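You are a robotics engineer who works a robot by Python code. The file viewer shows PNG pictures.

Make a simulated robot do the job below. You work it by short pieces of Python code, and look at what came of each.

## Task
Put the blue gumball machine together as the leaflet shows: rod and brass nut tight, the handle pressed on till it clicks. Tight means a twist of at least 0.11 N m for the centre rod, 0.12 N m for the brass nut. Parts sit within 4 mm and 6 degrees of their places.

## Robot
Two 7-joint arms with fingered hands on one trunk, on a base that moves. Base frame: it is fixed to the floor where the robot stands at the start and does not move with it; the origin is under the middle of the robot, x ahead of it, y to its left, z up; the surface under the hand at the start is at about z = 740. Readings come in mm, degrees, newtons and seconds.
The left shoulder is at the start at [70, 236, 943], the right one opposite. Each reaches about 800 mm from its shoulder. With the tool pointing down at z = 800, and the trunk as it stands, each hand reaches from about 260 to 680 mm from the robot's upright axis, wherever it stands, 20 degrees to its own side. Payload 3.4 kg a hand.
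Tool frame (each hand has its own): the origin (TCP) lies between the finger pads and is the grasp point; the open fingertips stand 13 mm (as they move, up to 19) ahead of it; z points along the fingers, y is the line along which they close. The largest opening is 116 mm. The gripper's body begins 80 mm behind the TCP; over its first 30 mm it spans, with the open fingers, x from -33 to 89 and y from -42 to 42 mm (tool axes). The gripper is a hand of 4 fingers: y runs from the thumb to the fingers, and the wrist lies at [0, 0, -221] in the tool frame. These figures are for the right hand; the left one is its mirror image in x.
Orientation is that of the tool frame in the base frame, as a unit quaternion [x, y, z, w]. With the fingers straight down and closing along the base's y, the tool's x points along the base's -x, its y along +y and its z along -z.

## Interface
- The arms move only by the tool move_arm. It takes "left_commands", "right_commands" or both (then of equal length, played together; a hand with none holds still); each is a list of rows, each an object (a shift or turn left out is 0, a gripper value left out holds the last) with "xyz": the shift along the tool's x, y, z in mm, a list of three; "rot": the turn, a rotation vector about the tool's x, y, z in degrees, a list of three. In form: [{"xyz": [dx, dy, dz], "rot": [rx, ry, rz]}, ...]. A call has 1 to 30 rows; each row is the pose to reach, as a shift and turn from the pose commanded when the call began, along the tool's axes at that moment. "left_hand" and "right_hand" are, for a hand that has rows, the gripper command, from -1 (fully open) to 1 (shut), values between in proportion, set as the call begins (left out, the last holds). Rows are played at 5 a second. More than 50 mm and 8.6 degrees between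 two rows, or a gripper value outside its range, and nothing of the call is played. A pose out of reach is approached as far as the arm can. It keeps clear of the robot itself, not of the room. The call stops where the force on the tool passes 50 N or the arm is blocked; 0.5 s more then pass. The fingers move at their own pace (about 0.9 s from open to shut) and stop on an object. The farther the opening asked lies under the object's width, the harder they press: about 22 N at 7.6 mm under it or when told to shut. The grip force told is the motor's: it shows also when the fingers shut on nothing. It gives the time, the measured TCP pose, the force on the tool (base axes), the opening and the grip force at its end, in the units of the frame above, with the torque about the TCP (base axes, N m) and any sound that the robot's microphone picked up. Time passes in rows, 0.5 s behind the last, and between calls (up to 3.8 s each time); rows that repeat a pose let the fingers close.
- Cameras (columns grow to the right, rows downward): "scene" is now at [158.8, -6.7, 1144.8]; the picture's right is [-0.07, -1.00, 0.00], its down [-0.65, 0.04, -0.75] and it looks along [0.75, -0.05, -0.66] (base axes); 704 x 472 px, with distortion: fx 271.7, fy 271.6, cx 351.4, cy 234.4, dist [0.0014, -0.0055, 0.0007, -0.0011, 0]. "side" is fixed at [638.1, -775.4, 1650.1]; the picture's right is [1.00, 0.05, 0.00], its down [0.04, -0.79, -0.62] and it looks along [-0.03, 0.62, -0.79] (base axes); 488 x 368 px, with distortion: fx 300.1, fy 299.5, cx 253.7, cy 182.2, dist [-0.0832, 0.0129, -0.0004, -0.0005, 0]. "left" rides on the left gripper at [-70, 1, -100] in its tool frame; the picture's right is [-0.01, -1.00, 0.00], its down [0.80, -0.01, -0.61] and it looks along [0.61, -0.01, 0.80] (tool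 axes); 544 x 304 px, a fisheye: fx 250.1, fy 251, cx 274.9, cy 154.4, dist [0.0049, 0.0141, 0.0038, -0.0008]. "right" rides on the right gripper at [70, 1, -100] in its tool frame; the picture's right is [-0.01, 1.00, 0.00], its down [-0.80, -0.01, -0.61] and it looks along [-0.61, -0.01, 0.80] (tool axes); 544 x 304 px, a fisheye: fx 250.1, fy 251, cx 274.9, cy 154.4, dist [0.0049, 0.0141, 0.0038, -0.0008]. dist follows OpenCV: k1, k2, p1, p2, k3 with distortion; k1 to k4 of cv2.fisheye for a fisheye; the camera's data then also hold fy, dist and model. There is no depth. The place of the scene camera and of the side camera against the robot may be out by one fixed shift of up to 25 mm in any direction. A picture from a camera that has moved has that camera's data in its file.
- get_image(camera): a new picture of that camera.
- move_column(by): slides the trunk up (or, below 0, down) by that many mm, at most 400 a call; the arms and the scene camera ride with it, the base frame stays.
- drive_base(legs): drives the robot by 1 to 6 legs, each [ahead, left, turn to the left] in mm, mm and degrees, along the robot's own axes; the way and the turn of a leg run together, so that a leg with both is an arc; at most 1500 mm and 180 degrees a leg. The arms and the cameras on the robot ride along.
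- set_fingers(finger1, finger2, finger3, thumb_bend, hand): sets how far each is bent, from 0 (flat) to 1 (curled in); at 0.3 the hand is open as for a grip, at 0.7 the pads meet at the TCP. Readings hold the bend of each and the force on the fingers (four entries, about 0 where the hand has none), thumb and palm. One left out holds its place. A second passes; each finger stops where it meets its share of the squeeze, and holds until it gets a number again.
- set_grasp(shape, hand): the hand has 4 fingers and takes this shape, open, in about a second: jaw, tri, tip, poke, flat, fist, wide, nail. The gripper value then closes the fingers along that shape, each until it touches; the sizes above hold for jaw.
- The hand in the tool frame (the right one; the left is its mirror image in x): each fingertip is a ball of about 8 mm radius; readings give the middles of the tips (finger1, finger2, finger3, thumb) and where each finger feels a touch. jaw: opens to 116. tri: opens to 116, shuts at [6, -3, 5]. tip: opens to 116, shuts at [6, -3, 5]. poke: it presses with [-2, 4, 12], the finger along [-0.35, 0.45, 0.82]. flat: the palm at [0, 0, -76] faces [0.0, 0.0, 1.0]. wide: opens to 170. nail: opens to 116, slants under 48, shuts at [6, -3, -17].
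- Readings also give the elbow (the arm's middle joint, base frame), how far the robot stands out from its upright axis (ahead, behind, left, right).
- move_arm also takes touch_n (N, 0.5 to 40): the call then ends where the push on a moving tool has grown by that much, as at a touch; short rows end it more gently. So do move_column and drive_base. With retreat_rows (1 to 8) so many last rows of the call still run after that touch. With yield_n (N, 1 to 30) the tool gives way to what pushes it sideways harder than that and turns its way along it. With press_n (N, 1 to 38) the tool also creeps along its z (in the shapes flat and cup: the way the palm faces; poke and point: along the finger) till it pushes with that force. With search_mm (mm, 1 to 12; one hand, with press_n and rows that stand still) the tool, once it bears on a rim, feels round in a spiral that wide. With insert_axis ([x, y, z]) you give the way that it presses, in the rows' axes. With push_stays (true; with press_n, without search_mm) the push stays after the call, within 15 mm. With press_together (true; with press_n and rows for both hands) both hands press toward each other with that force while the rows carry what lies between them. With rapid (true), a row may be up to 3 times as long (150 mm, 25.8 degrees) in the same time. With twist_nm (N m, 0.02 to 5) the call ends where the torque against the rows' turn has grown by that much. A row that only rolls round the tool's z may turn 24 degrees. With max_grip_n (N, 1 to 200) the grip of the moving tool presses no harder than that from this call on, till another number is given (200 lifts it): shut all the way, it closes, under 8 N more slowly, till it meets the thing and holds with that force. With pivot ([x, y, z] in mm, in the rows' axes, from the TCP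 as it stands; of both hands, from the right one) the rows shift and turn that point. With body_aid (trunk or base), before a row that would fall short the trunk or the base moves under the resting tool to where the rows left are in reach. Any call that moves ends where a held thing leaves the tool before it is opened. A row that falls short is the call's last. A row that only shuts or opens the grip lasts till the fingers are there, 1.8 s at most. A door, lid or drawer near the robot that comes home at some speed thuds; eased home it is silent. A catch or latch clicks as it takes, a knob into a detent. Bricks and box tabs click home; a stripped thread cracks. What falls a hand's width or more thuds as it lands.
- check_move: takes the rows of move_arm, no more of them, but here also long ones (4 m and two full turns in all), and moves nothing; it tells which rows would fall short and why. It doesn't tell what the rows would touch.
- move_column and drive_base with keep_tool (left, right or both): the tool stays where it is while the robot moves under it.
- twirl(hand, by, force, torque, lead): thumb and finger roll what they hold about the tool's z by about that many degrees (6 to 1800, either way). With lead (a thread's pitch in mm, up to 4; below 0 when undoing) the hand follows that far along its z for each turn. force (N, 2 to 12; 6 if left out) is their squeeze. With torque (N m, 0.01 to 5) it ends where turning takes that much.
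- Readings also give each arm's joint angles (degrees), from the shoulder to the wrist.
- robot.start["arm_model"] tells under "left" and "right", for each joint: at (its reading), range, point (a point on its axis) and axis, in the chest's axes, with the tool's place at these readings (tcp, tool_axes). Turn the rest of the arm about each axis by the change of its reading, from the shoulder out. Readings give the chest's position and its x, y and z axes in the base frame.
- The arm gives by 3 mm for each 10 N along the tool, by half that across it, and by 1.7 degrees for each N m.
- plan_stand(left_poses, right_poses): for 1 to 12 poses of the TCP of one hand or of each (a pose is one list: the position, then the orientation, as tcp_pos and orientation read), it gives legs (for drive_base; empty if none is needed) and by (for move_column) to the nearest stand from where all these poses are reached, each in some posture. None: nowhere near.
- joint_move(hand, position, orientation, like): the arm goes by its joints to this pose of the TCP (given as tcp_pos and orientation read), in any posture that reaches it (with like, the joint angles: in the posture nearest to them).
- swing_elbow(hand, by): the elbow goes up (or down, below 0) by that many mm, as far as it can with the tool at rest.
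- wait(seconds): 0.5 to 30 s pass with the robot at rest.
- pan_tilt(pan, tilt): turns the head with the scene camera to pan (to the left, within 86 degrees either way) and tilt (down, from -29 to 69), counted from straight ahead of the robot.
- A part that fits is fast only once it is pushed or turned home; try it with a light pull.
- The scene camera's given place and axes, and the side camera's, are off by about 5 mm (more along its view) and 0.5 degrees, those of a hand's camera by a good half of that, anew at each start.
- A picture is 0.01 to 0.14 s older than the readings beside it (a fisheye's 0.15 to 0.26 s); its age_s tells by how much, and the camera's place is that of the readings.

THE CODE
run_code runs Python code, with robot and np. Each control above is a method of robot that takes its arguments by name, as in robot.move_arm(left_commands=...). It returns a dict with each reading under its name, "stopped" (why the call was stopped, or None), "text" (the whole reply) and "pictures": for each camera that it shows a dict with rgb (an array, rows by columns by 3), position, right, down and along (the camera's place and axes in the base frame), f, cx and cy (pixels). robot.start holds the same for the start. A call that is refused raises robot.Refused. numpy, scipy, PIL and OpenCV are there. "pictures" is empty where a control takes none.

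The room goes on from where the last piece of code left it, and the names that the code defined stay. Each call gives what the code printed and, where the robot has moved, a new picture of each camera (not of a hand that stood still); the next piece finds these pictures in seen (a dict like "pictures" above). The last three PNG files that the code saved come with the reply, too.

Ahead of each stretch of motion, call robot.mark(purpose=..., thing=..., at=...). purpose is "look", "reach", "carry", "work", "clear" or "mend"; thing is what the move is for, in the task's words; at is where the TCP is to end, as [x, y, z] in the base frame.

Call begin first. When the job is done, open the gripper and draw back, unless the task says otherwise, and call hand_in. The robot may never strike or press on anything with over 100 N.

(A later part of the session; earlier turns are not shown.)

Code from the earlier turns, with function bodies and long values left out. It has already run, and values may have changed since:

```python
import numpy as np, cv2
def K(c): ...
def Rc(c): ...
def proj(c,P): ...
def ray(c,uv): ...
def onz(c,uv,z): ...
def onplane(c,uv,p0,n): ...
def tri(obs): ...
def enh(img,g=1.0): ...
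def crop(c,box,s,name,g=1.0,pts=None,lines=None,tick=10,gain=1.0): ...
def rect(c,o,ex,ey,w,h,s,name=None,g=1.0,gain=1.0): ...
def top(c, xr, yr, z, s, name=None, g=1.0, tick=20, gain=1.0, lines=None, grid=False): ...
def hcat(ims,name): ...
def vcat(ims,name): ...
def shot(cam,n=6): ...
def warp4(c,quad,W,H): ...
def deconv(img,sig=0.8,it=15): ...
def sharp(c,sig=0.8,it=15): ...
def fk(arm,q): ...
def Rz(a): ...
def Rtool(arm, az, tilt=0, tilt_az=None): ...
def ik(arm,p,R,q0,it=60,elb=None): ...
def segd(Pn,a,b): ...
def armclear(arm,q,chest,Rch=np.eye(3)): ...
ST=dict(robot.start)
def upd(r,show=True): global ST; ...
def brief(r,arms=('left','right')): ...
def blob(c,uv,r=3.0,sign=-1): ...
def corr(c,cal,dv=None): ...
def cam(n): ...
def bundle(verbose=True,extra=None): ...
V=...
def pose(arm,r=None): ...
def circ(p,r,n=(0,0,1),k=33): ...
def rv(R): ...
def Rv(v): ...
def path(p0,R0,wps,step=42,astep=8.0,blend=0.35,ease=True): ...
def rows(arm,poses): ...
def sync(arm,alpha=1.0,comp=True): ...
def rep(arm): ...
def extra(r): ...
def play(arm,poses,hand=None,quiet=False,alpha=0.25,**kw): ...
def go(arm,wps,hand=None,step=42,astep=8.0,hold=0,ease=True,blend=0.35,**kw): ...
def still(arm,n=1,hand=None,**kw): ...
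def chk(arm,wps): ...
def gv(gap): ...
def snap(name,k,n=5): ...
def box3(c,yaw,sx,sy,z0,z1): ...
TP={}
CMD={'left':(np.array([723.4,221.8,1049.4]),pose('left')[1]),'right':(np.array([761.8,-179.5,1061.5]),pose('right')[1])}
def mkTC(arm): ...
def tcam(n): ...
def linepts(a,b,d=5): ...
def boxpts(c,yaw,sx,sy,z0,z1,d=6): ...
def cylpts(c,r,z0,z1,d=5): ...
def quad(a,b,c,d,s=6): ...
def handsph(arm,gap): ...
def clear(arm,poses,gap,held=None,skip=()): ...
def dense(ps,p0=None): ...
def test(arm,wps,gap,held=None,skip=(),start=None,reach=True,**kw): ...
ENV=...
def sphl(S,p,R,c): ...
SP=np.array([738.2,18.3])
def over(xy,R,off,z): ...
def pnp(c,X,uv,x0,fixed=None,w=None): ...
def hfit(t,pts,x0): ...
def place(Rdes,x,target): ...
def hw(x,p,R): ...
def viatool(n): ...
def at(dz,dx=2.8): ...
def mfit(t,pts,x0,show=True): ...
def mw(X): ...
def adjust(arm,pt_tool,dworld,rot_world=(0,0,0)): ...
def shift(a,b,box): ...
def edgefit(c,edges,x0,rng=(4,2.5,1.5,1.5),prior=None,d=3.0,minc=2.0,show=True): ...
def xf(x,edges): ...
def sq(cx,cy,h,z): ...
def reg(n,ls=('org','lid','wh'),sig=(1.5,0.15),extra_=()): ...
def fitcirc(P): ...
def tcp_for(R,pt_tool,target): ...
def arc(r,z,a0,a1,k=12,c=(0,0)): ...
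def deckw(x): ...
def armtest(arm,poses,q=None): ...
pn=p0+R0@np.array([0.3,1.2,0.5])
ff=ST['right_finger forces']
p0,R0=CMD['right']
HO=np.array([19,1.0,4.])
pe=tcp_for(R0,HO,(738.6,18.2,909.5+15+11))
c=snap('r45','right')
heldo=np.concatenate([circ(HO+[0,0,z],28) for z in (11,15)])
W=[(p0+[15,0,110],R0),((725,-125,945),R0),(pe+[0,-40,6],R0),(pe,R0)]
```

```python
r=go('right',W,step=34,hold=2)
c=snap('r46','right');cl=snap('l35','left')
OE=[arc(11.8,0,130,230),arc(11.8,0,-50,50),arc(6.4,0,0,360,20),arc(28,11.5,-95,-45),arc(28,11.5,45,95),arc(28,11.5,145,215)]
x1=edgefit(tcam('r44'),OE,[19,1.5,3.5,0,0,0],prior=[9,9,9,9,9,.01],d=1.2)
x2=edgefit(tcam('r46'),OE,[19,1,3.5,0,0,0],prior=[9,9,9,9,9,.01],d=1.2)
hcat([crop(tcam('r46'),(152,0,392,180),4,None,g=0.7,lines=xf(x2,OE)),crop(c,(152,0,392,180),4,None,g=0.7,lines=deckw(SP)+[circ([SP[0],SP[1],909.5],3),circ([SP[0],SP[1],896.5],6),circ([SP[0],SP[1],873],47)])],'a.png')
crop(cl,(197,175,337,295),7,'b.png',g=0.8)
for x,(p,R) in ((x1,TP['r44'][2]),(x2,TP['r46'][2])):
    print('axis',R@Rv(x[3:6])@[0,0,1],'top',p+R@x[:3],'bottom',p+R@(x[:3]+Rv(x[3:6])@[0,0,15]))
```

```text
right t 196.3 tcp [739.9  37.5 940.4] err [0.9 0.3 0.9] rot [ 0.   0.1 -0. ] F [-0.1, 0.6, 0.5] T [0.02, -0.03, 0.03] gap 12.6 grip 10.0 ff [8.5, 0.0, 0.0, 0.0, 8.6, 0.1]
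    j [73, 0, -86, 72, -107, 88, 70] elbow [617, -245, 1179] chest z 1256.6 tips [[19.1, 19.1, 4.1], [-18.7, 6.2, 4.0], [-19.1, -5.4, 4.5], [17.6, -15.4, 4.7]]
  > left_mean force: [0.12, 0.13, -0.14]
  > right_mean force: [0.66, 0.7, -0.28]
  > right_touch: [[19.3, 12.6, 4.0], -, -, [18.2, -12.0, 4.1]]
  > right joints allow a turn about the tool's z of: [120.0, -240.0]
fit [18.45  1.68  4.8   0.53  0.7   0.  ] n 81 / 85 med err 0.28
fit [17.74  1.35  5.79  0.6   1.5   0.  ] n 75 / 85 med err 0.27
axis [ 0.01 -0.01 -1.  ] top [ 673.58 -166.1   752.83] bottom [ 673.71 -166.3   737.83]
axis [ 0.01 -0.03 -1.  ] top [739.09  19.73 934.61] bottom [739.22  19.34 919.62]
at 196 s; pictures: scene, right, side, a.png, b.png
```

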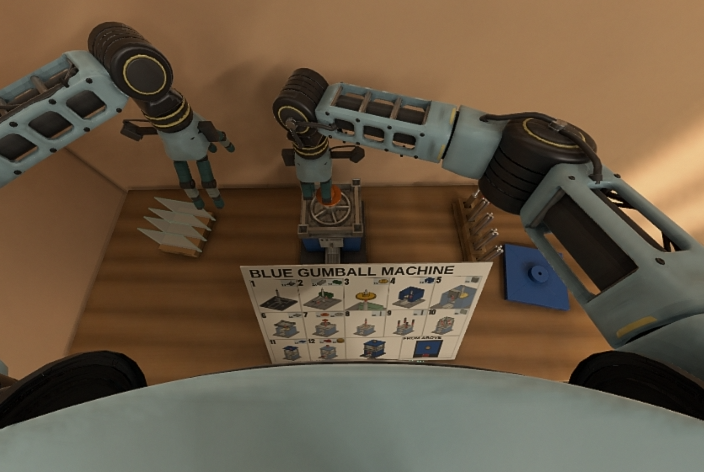

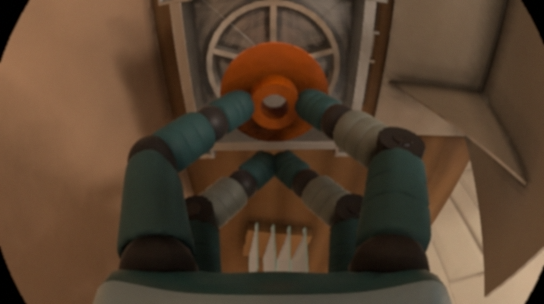

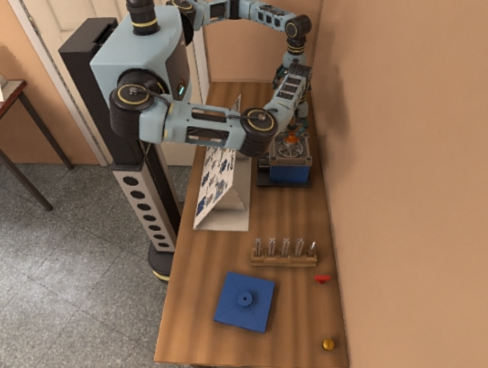

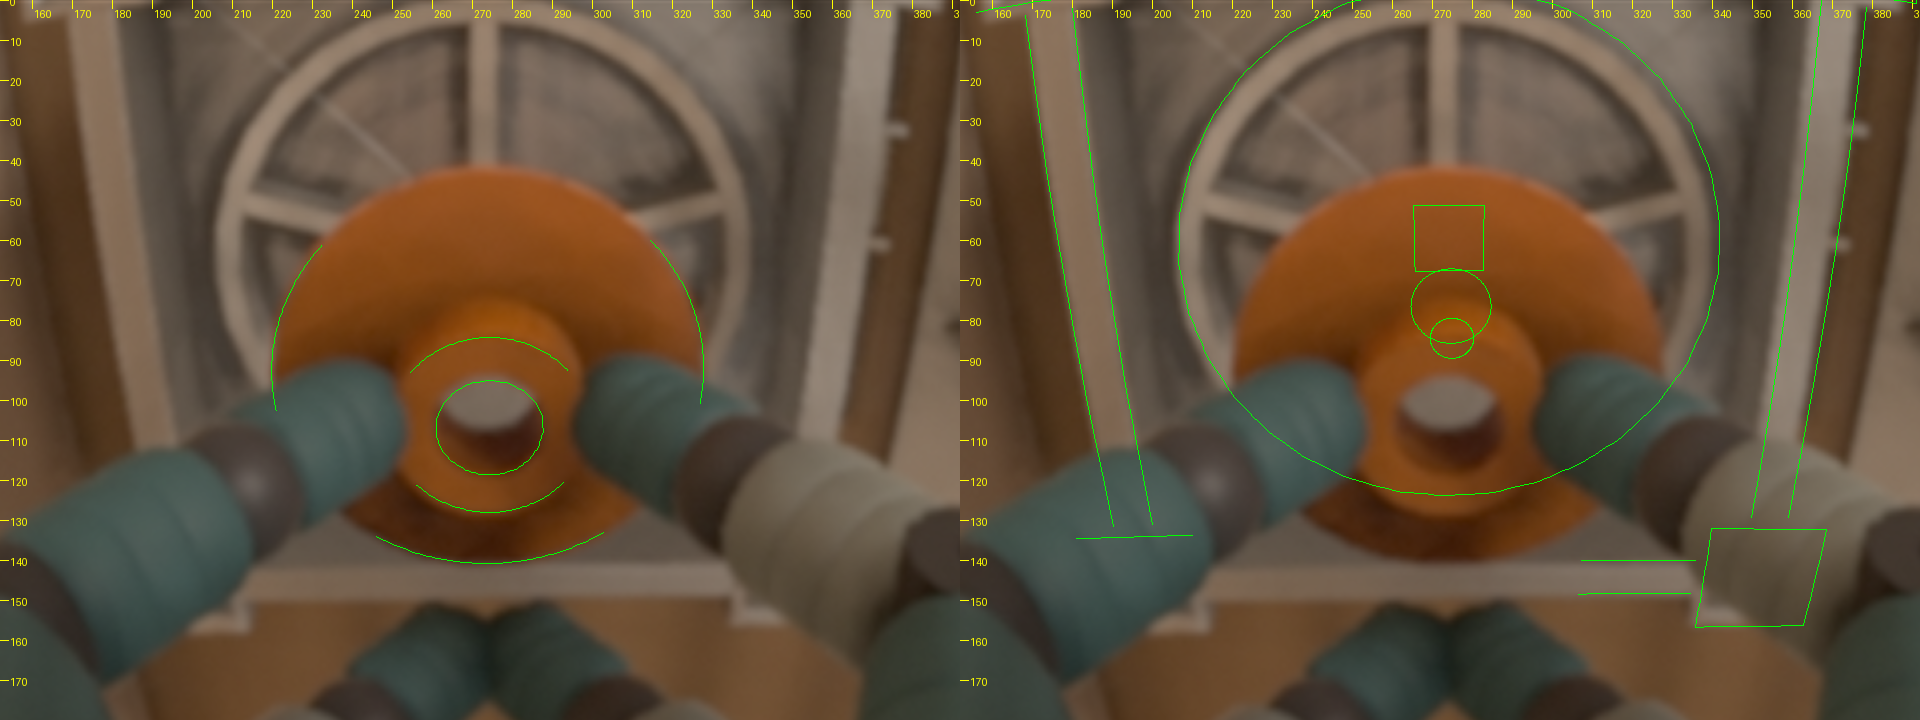

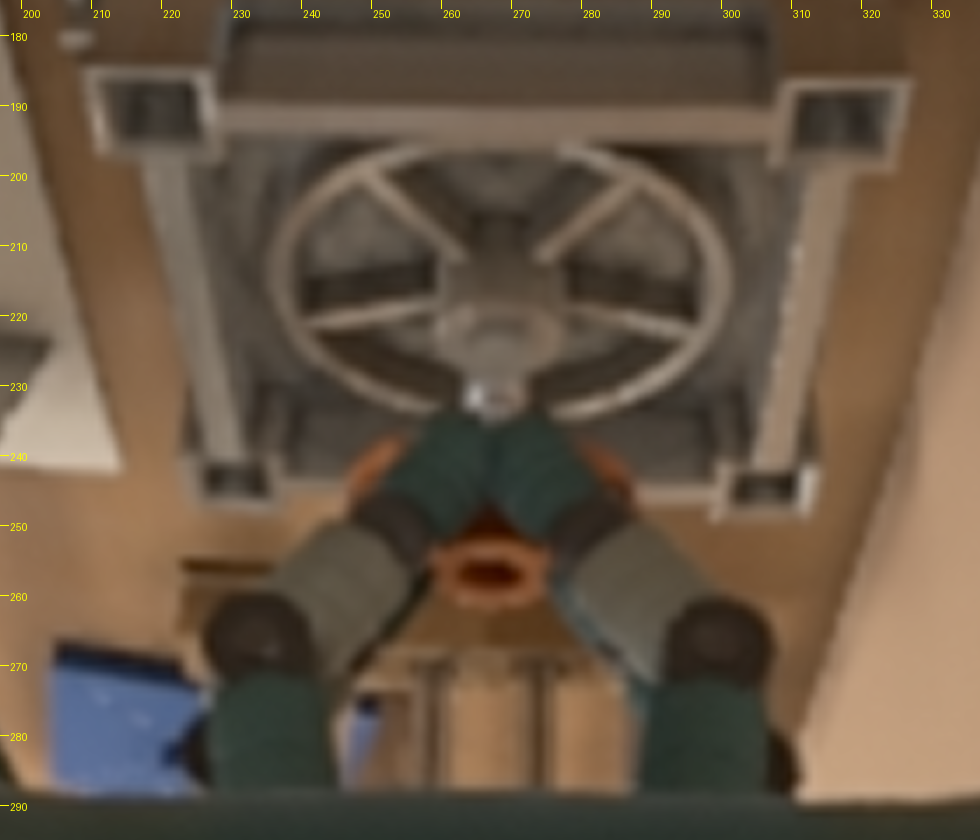

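```python
p0,R0=CMD['right']
pn=p0+[0.3,-0.4,-8]
go('right',[(pn,R0)],step=5,ease=False,quiet=True)
r=go('right',[(pn+[0,0,-32],R0)],step=4.5,ease=False,touch_n=2.5)
p,R=pose('right');print('disc bottom',p+R@(x2[:3]+[0,0,15]))
c=snap('r47','right');cl=snap('l36','left')
hcat([crop(c,(172,0,372,180),4,None,g=0.7),crop(cl,(207,175,327,285),6.5,None,g=0.8)],'a.png')
```

```text
> right_touch: [[19.2, 12.9, 4.5], -, -, [18.2, -11.1, 3.2]]
  > right joints allow a turn about the tool's z of: [120.0, -240.0]
right t 199.5 tcp [739.8  37.2 899.2] err [ 0.3  0.3 -0.5] rot [-0.1 -0.  -0. ] F [-1.1, -1.9, 1.5] T [-0.03, -0.01, -0.02] gap 12.7 grip 10.0 ff [9.3, 0.0, 0.0, 0.0, 8.6, 0.0]
    j [70, -2, -89, 68, -109, 84, 68] elbow [611, -240, 1165] chest z 1256.6 tips [[19.1, 19.1, 4.1], [-18.7, 6.2, 4.0], [-19.1, -5.4, 4.5], [17.6, -15.4, 4.7]]
  > right_touch: [[19.3, 13.0, 3.9], -, -, [18.3, -10.6, 4.2]]
  > right joints allow a turn about the tool's z of: [110.0, -240.0]
disc bottom [738.98  19.4  878.44]
at 199 s; pictures: scene, right, side, a.png
```

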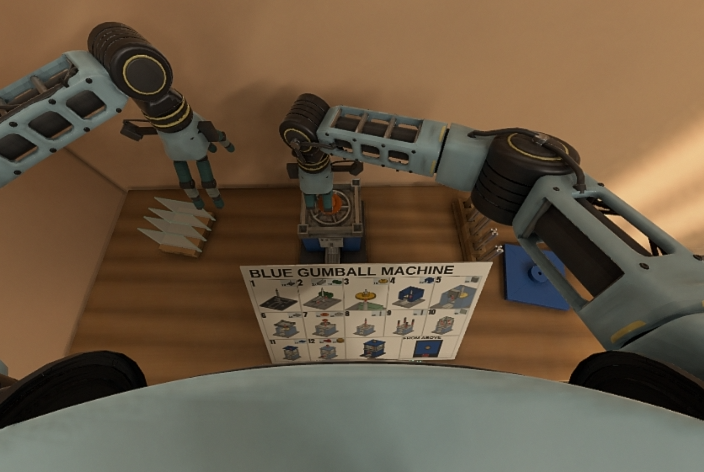

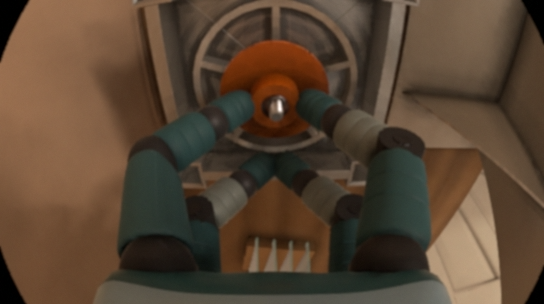

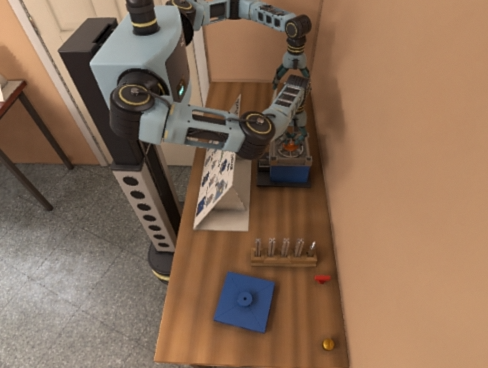

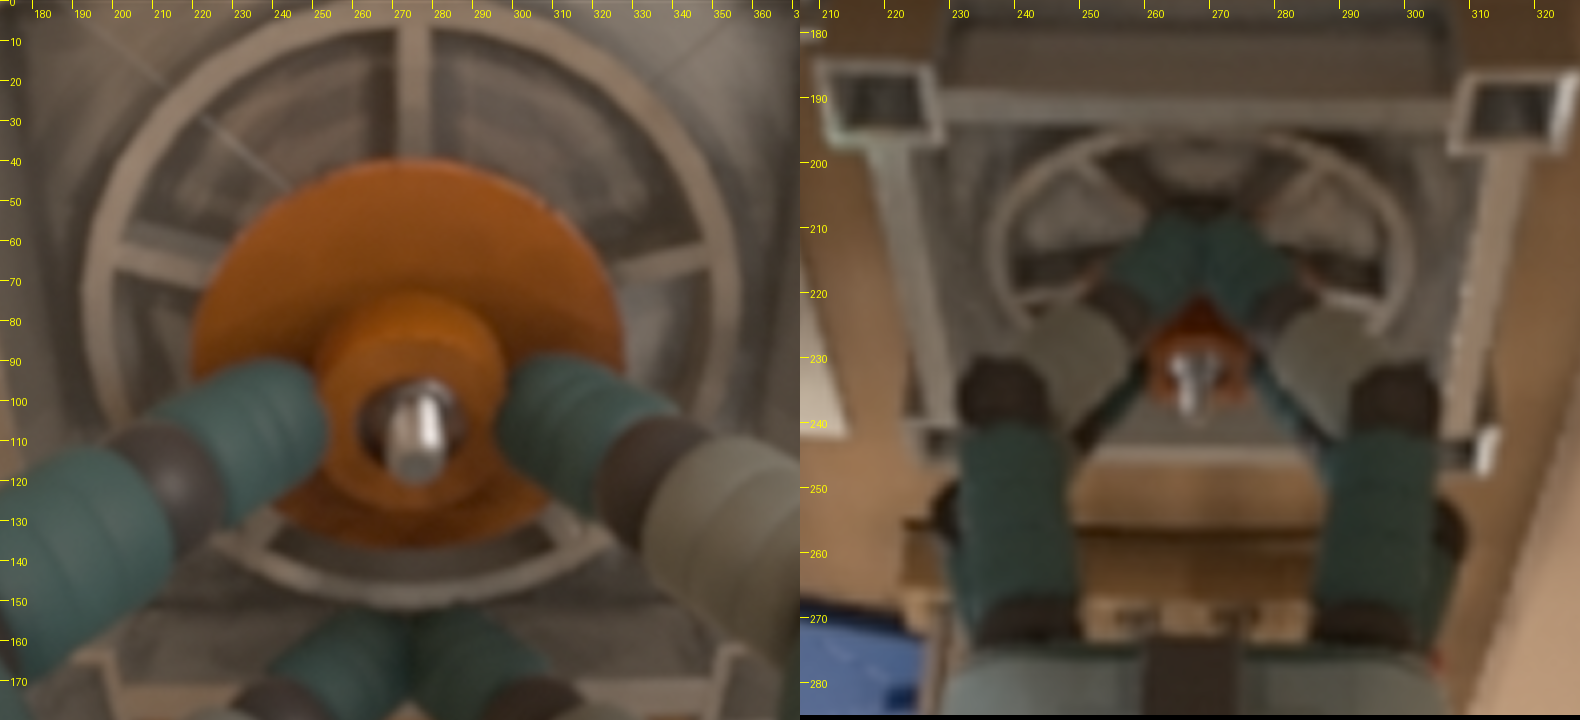

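```python
p0,R0=CMD['right']
RR=Rtool('right',-177.7)
pr_=over((802,-357),RR,(19,0),885)
W=[((742,5,950),R0),((770,-160,965),Rtool('right',-125)),((812,-330,935),Rtool('right',-170)),(pr_,RR)]
test('right',[(p0+[0,0,30],R0)]+W,36,skip=('housing',))
test('right',[(pr_-[0,0,65],RR)],36,start=(pr_,RR))
# earlier close views of the rack
for n in V:
    if V[n][0] in('right',):
        c=cam(n);u=proj(c,[802,-357,830])[0];d=np.linalg.norm(c['position']-np.array([802,-357,830]))
        if 20<u[0]<524 and 10<u[1]<290 and d<330: print(n,u.round(),round(d))
```

```text
clearance 31 rows {'spindle': (8, 0, [19.0, 26.0, 5.0]), 'rod': (18, 30, [19.0, 26.0, 5.0]), 'post0': (33, 30, [19.0, 26.0, 5.0]), 'wall': 24}
shoulder-wrist 439 510
every row is in reach
right 
clearance 7 rows {'rackbase': (22, 6, [19.0, -26.0, 5.0]), 'rod': (10, 4, [19.0, 26.0, 5.0]), 'post0': (31, 6, [19.0, 26.0, 5.0]), 'wall': 24}
shoulder-wrist 503 522
every row is in reach
right 
r3 [266. 270.] 272
r12 [ 48. 159.] 307
at 199 s; pictures: scene, side
```

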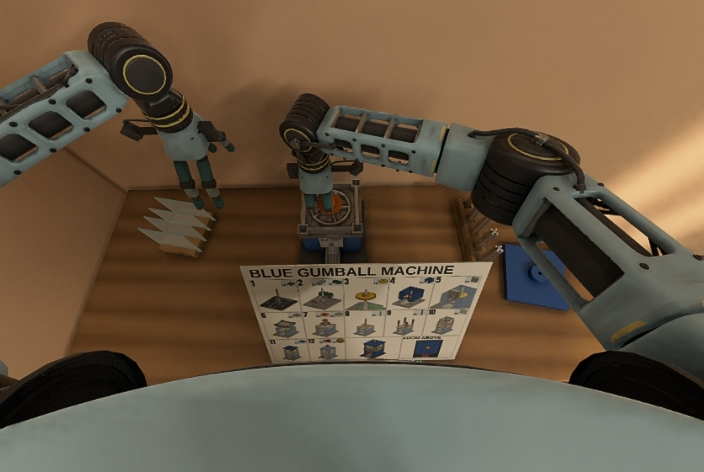

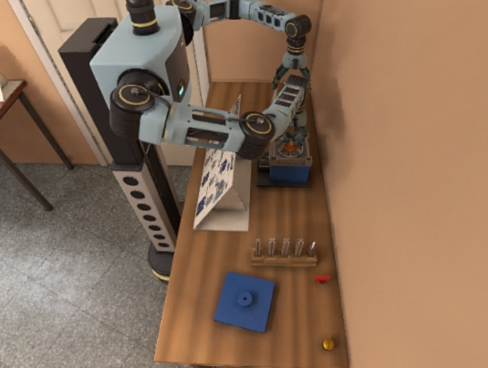

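```python
robot.mark(purpose="clear", thing="orange disc", at=[float(p0[0]),float(p0[1]),935.0])
still('right',2,hand=gv(36),quiet=True)
go('right',[(p0+[0,0,32],R0)],step=20,ease=False,quiet=True)
robot.mark(purpose="reach", thing="centre rod", at=[float(pr_[0]),float(pr_[1]),825.0])
r=go('right',W,hold=2)
c=snap('r48','right');cl=snap('l37','left')
hcat([crop(c,(192,0,352,170),6,None,g=0.7,lines=[circ([802,-357,859],3)]),crop(cl,(207,175,327,295),7,None,g=0.8)],'a.png')
```

```text
> left_mean force: [-0.07, -0.02, -0.08]
  > right_mean force: [-0.12, -0.52, 0.45]
  > right joints allow a turn about the tool's z of: [110.0, -240.0]
  > right joints allow a turn about the tool's z of: [120.0, -240.0]
right t 206.1 tcp [ 822.  -356.8  885.5] err [ 1.  -0.6  0.5] rot [ 0.1 -0.1 -0.4] F [-0.1, -0.8, 0.7] T [-0.02, 0.01, -0.01] gap 35.4 grip 0.1 ff [0.0, 0.1, 0.0, 0.0, 0.1, 0.0]
    j [64, 48, -78, 74, -104, 78, 114] elbow [543, -459, 1172] chest z 1256.3 tips [[18.5, 26.1, 4.6], [-19.2, 26.7, 5.3], [-18.9, -25.8, 4.5], [18.4, -25.5, 5.3]]
  > left_mean force: [-0.13, 0.07, -0.1]
  > right_mean force: [0.26, 0.04, -0.16]
  > right joints allow a turn about the tool's z of: [60.0, -280.0]
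at 206 s; pictures: scene, right, side, a.png
```

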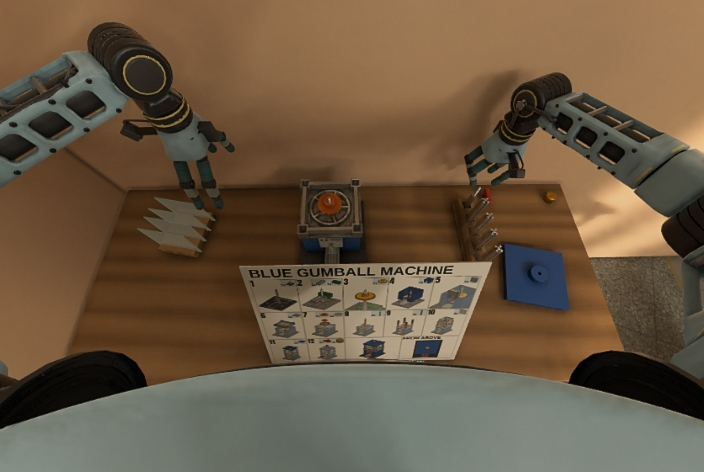

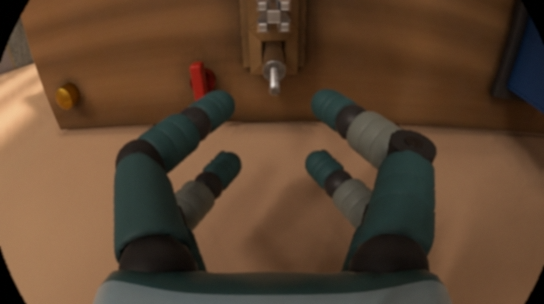

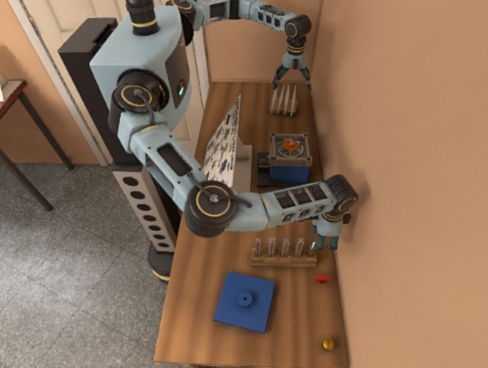

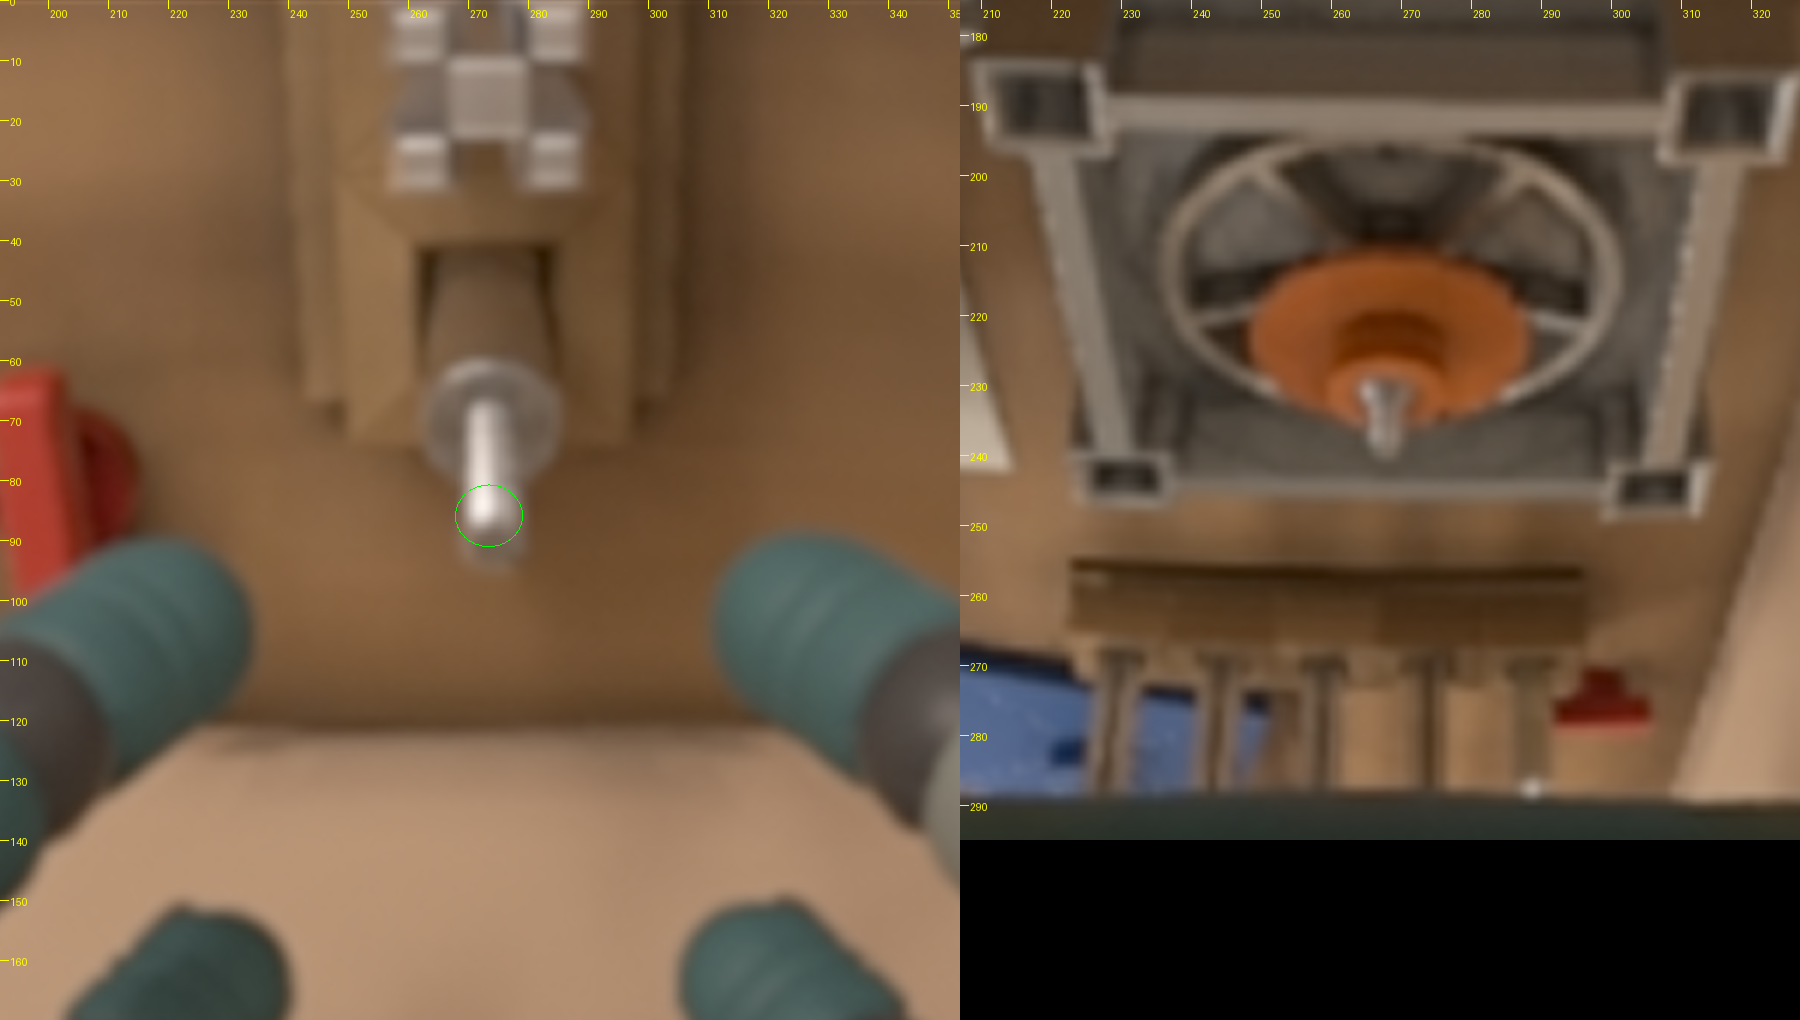

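```python
c=cam('r48');cl=cam('l37');cs=snap('s13','scene');cd=snap('d3','side')
print(tri([(c,(274.2,70)),(cl,(288.7,287.7))]))
for z in (825,830,835): print(z,onz(c,np.array([[274.2,70]]),z),np.ptp(onz(c,np.array([[262.6,70],[285.6,70]]),z)[:,1]))
for z in (855,859,863,867): print(z,onz(c,np.array([[274,90]]),z),np.ptp(onz(c,np.array([[268.5,88],[280,88]]),z)[:,1]))
for z in (781,785,789): print(z,onz(c,np.array([[261,40],[285,40],[250,73.5],[297,73.5]]),z))
for z in (865,867,869): print(z,onz(c,np.array([[257.2,31.7],[289,31.7],[257.2,1],[289,1],[266.6,9.8],[279.8,22.5]]),z))
u=proj(cd,[802,-357,820])[0];us=proj(cs,[802,-357,820])[0]
L=[[(802,-357,785),(802,-357,859)]]
hcat([crop(cd,(int(u[0])-60,int(u[1])-30,int(u[0])+25,int(u[1])+40),10,None,g=0.8),crop(cs,(int(us[0])-35,int(us[1])-25,int(us[0])+40,int(us[1])+70),9,None,g=0.8,pts=[(802,-357,859),(802,-357,830)])],'a.png')
```

```text
(array([ 802.97, -356.3 ,  825.37]), [array([ 0.1, -1.6]), array([0.4, 0.1])])
825 [[ 804.2  -356.32  825.  ]] 15.197504951959559
830 [[ 802.54 -356.4   830.  ]] 14.72212545354472
835 [[ 800.88 -356.48  835.  ]] 14.246745955129938
855 [[ 806.03 -356.6   855.  ]] 6.385198957902446
859 [[ 804.34 -356.67  859.  ]] 6.188498325894045
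863 [[ 802.64 -356.74  863.  ]] 5.991797693885644
867 [[ 800.95 -356.81  867.  ]] 5.795097061877243
781 [[ 792.99 -366.9   781.  ]
 [ 792.54 -347.64  781.  ]
 [ 822.28 -376.08  781.  ]
 [ 821.35 -336.15  781.  ]]
785 [[ 792.17 -366.75  785.  ]
 [ 791.72 -347.86  785.  ]
 [ 820.88 -375.75  785.  ]
 [ 819.97 -336.6   785.  ]]
789 [[ 791.34 -366.59  789.  ]
 [ 790.91 -348.08  789.  ]
 [ 819.48 -375.41  789.  ]
 [ 818.59 -337.05  789.  ]]
865 [[ 771.63 -365.42  865.  ]
 [ 771.28 -350.58  865.  ]
 [ 756.94 -365.52  865.  ]
 [ 756.59 -351.23  865.  ]
 [ 761.07 -361.22  865.  ]
 [ 766.99 -355.03  865.  ]]
867 [[ 771.29 -365.31  867.  ]
 [ 770.94 -350.72  867.  ]
 [ 756.84 -365.41  867.  ]
 [ 756.5  -351.36  867.  ]
 [ 760.9  -361.18  867.  ]
 [ 766.72 -355.09  867.  ]]
869 [[ 770.94 -365.2   869.  ]
 [ 770.6  -350.86  869.  ]
 [ 756.74 -365.3   869.  ]
 [ 756.4  -351.49  869.  ]
 [ 760.73 -361.14  869.  ]
 [ 766.45 -355.16  869.  ]]
at 206 s; pictures: a.png
```

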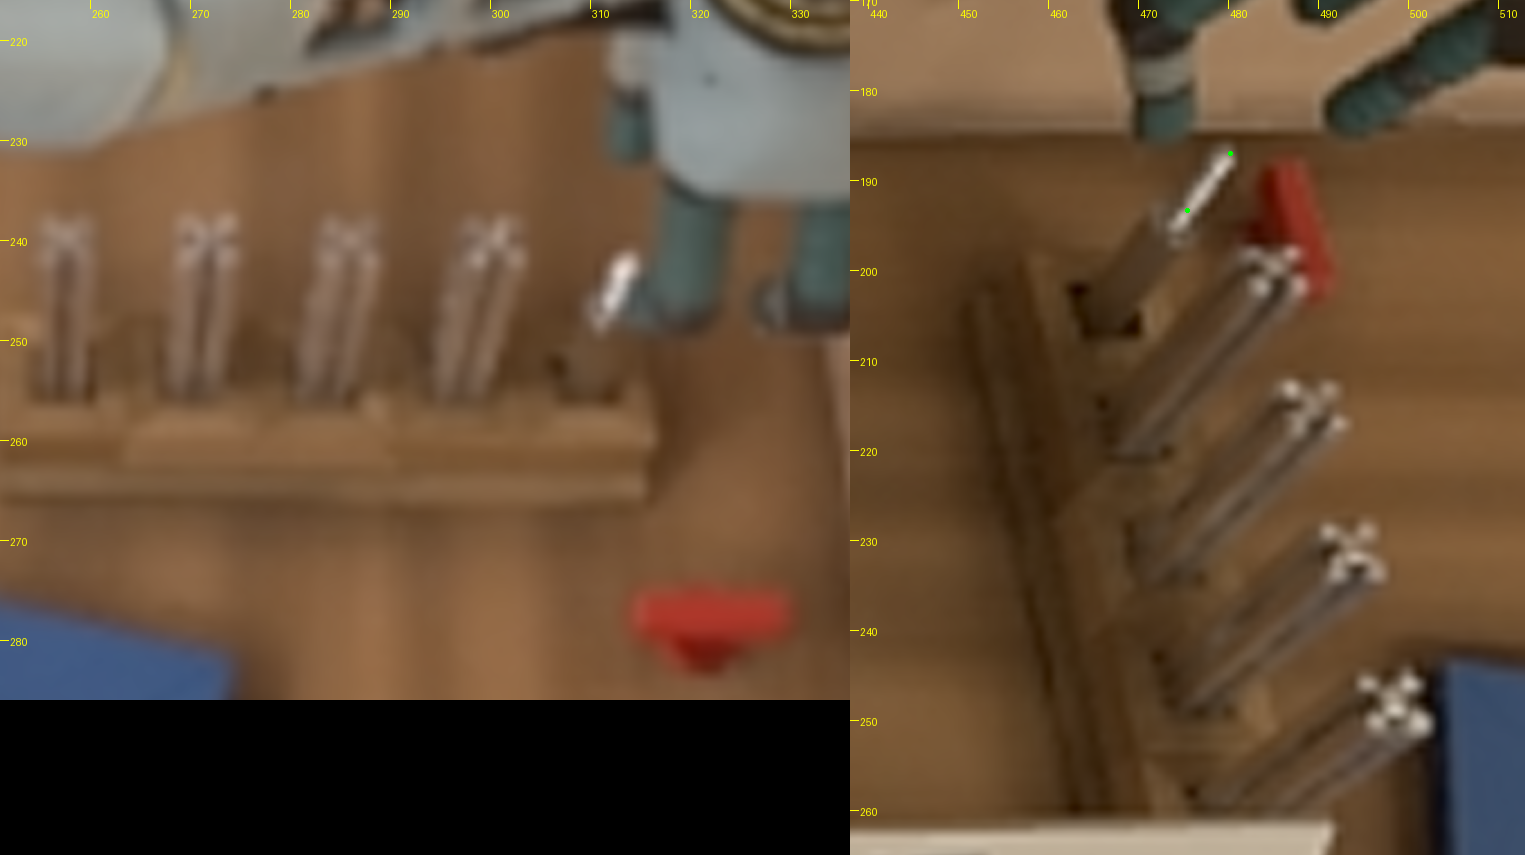

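```python
tc=tcam('r48');a=onz(tc,np.array([[274.2,70]]),60.5)[0];print(a)
p0,R0=CMD['right'];p,R=pose('right')
pn=p0+R0@np.array([a[0]-18.6,a[1]-0.5,0]);pn[2]=818
go('right',[((pn[0],pn[1],860),R0),(pn,R0)],hand=gv(30),step=25,hold=1)
c=snap('r49','right')
crop(c,(202,30,342,190),6,'a.png',g=0.7)
```

```text
[18.29  1.48 60.5 ]
right t 207.8 tcp [ 819.9 -354.5  818.6] err [-1.6  0.9  0.6] rot [ 0.1 -0.1 -0.3] F [0.7, -0.3, 0.4] T [-0.03, 0.0, 0.01] gap 28.8 grip 0.0 ff [0.0, 0.0, 0.0, 0.1, 0.0, 0.0]
    j [59, 43, -79, 65, -106, 71, 111] elbow [545, -441, 1149] chest z 1256.3 tips [[19.2, 23.1, 5.2], [-18.8, 23.7, 5.2], [-19.4, -23.8, 4.1], [17.7, -22.8, 4.6]]
  > right joints allow a turn about the tool's z of: [60.0, -280.0]
at 208 s; pictures: scene, right, side, a.png
```

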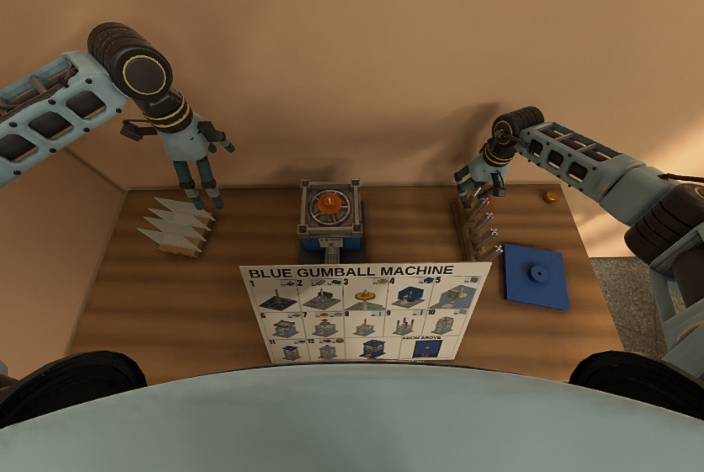

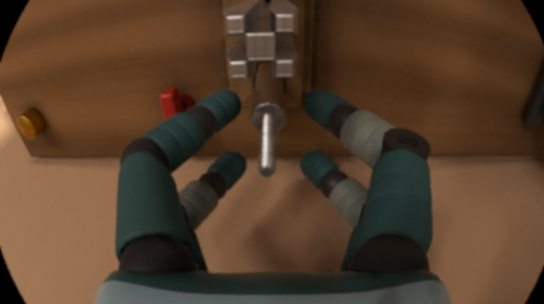

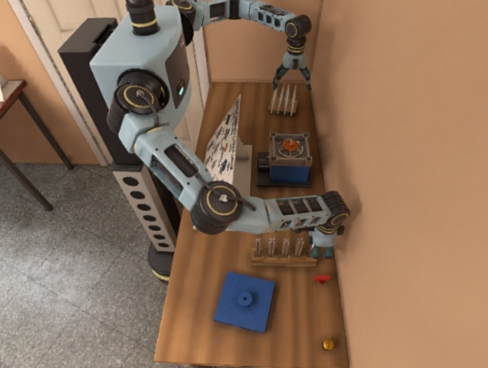

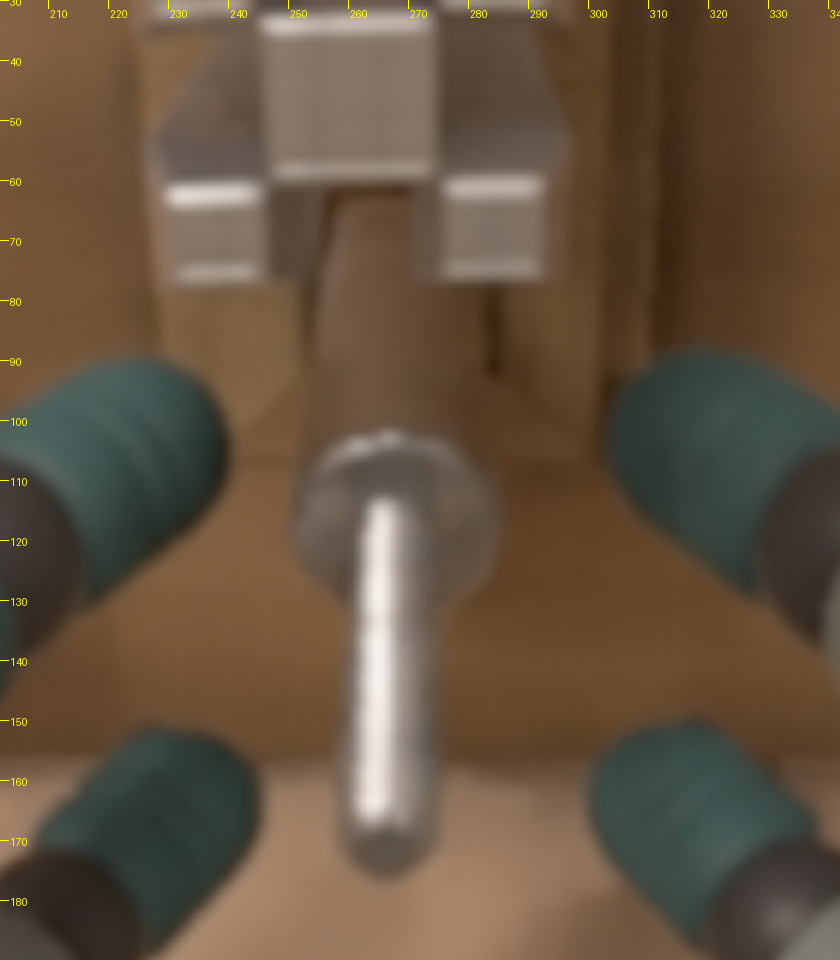

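```python
tc=tcam('r49');c=cam('r49');c0=cam('r48')
print(tri([(c,(268.2,117.5)),(c0,(274.2,70))]),tri([(c,(266.5,170)),(c0,(274,90))]))
for zt in (-9,-7,-5): print(zt,onz(tc,np.array([[268.2,117.5]]),zt),np.ptp(onz(tc,np.array([[251,117.5],[285.4,117.5]]),zt)[:,1]))
for zt in (-44,-42,-40): print(zt,onz(tc,np.array([[266.5,170]]),zt),np.ptp(onz(tc,np.array([[258,168],[275,168]]),zt)[:,1]))
print(tri([(c,(260.5,46)),(c0,(273.2,16))]))
crop(c,(210,0,320,90),10,'a.png',g=0.8)
for zt in (-50,-48,-46): print(zt,onz(tc,np.array([[246,32],[275,31],[246,61],[275.5,60],[228,77.5],[294,77],[228,60.5],[246,77.5]]),zt)[:,:2].round(1).tolist())
```

```text
(array([ 807.44, -356.51,  815.17]), [array([0.7, 0.1]), array([-0.5, -0.1])]) (array([ 806.91, -356.8 ,  852.88]), [array([0.7, 0.1]), array([-0.4, -0. ])])
-9 [[20.41 -1.3  -9.  ]] 14.418097909003695
-7 [[19.3  -1.36 -7.  ]] 14.73204843430005
-5 [[18.19 -1.42 -5.  ]] 15.04599895959641
-44 [[ 21.94  -1.25 -44.  ]] 5.088381090718587
-42 [[ 20.2   -1.34 -42.  ]] 5.267393463148805
-40 [[ 18.46  -1.43 -40.  ]] 5.4464058355790215
(array([ 765.07, -358.57,  852.95]), [array([1.9, 0.7]), array([-1. , -0.4])])
-50 [[62.9, -4.1], [63.0, 1.6], [56.8, -4.4], [56.8, 1.7], [53.2, -8.5], [53.0, 5.6], [57.1, -8.2], [53.1, -4.6]]
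-48 [[62.6, -4.3], [62.7, 1.7], [56.2, -4.7], [56.3, 1.7], [52.5, -8.9], [52.3, 5.8], [56.5, -8.6], [52.4, -4.9]]
-46 [[62.3, -4.5], [62.3, 1.7], [55.6, -4.9], [55.7, 1.7], [51.8, -9.3], [51.6, 5.9], [55.9, -8.9], [51.6, -5.1]]
at 208 s; pictures: a.png
```

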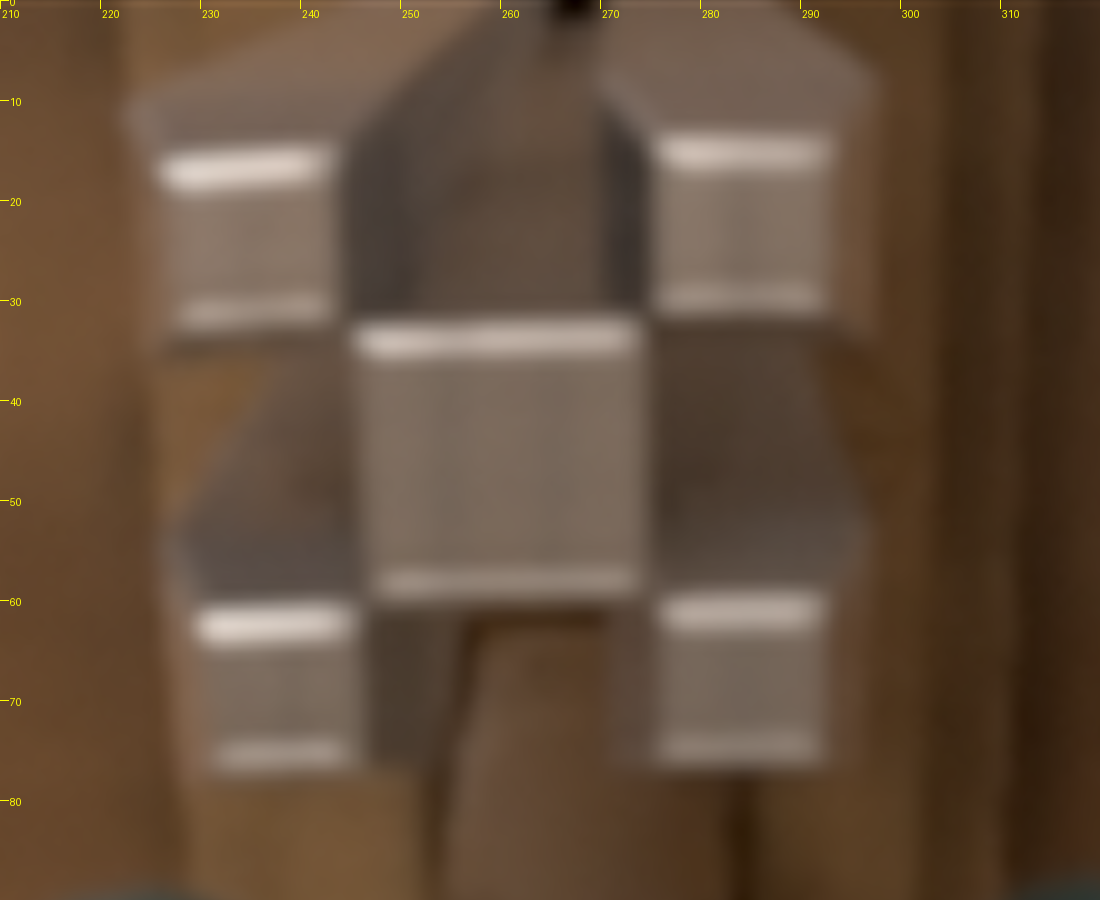

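```python
p0,R0=CMD['right']
pn=p0+R0@np.array([0,-1.7,0])
play('right',[(pn,R0)]*7,hand=1.0,max_grip_n=12)
ff=ST['right_finger forces']
c=snap('r50','right')
if ff[0]>3 and ff[4]>3:
    robot.mark(purpose="carry", thing="centre rod", at=[738.0,18.0,985.0])
    p0,R0=CMD['right']
    r=play('right',[(p0+[0,0,d],R0) for d in (3,9,17,27,39,52,66)])
c2=snap('r51','right')
hcat([crop(c,(212,30,332,190),6,None,g=0.7),crop(c2,(212,30,332,190),6,None,g=0.7)],'a.png')
```

```text
right t 209.7 tcp [ 821.6 -356.5  817.9] err [ 0.4  0.4 -0.2] rot [ 0.1 -0.1 -0.2] F [-0.7, 0.6, -0.2] T [0.02, -0.03, -0.02] gap 7.5 grip 6.2 ff [5.3, 0.0, 0.0, 0.1, 5.3, 0.0]
    j [59, 43, -79, 65, -106, 71, 110] elbow [545, -441, 1149] chest z 1256.3 tips [[19.1, 15.0, 4.2], [-18.6, 6.0, 4.5], [-18.7, -6.1, 4.5], [18.0, -11.8, 4.1]]
  > left_mean force: [0.01, -0.04, 0.09]
  > right_mean force: [0.07, -0.27, 0.3]
  > right_touch: [[17.8, 10.1, 4.7], -, -, [17.9, -6.1, 5.0]]
  > right joints allow a turn about the tool's z of: [60.0, -280.0]
right t 211.6 tcp [ 821.4 -357.3  883.3] err [ 0.1 -0.5 -0.8] rot [ 0.  -0.  -0.1] F [-0.2, -0.7, -2.0] T [-0.03, -0.02, 0.01] gap 6.8 grip 12.1 ff [10.8, 0.0, 0.0, 0.0, 10.6, 0.0]
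    j [64, 49, -77, 74, -105, 78, 114] elbow [541, -461, 1174] chest z 1256.3 tips [[19.1, 15.0, 4.2], [-19.1, 4.0, 3.0], [-19.0, -5.2, 3.2], [18.8, -11.4, 4.1]]
  > right_touch: [[17.5, 10.1, 4.0], -, -, [18.2, -6.8, 3.8]]
  > right joints allow a turn about the tool's z of: [60.0, -280.0]
at 212 s; pictures: scene, right, side, a.png
```

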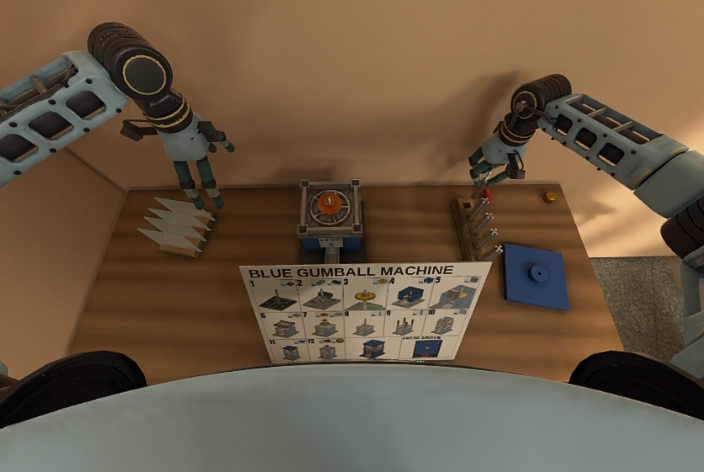

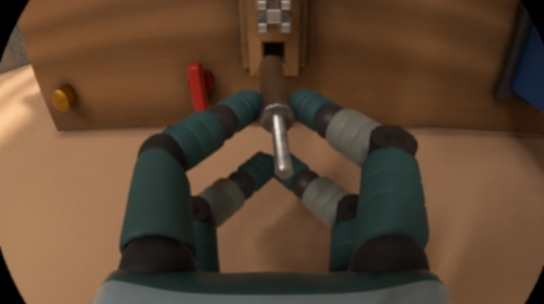

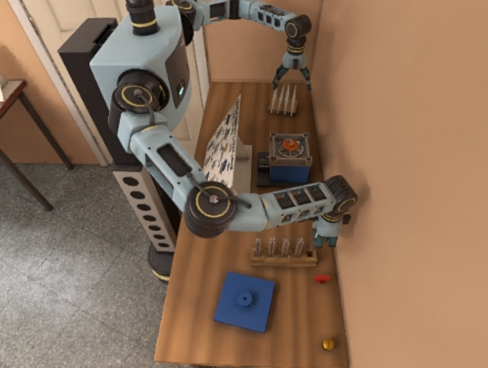

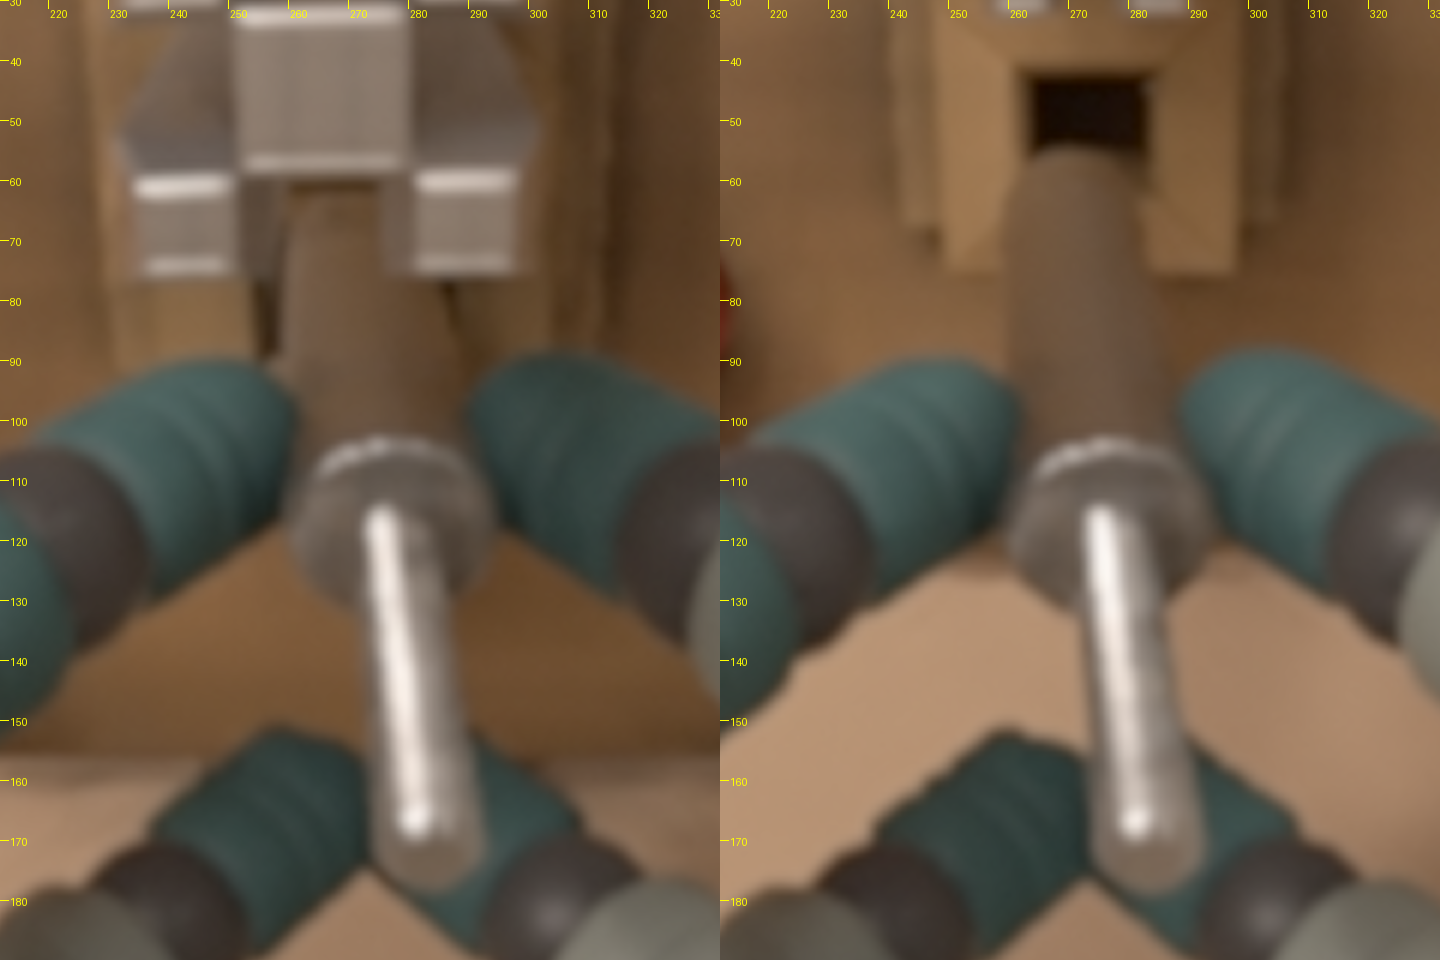

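```python
for k in ('rod',): ENV.pop(k,None)
p0,R0=CMD['right']
RS=Rtool('right',1.7)
heldr=linepts((18.5,0,-42),(18.5,-1,74),5)
pe=over(SP,RS,(18.5,-1),997)
W=[((812,-315,935),Rtool('right',-155)),((775,-150,1005),Rtool('right',-80)),(pe+[5,-25,8],Rtool('right',-15)),(pe,RS)]
test('right',W,14,held=heldr,step=34,astep=7.5)
print(len(path(p0,R0,W,34,7.5)))
```

```text
clearance 53 rows {'spindle': (12, 52, 'held'), 'rackbase': (25, 0, 'held'), 'post0': (28, 0, [19.0, 15.0, 5.0]), 'wall': 24}
shoulder-wrist 438 492
every row is in reach
right 
26
at 212 s; pictures: scene, side
```

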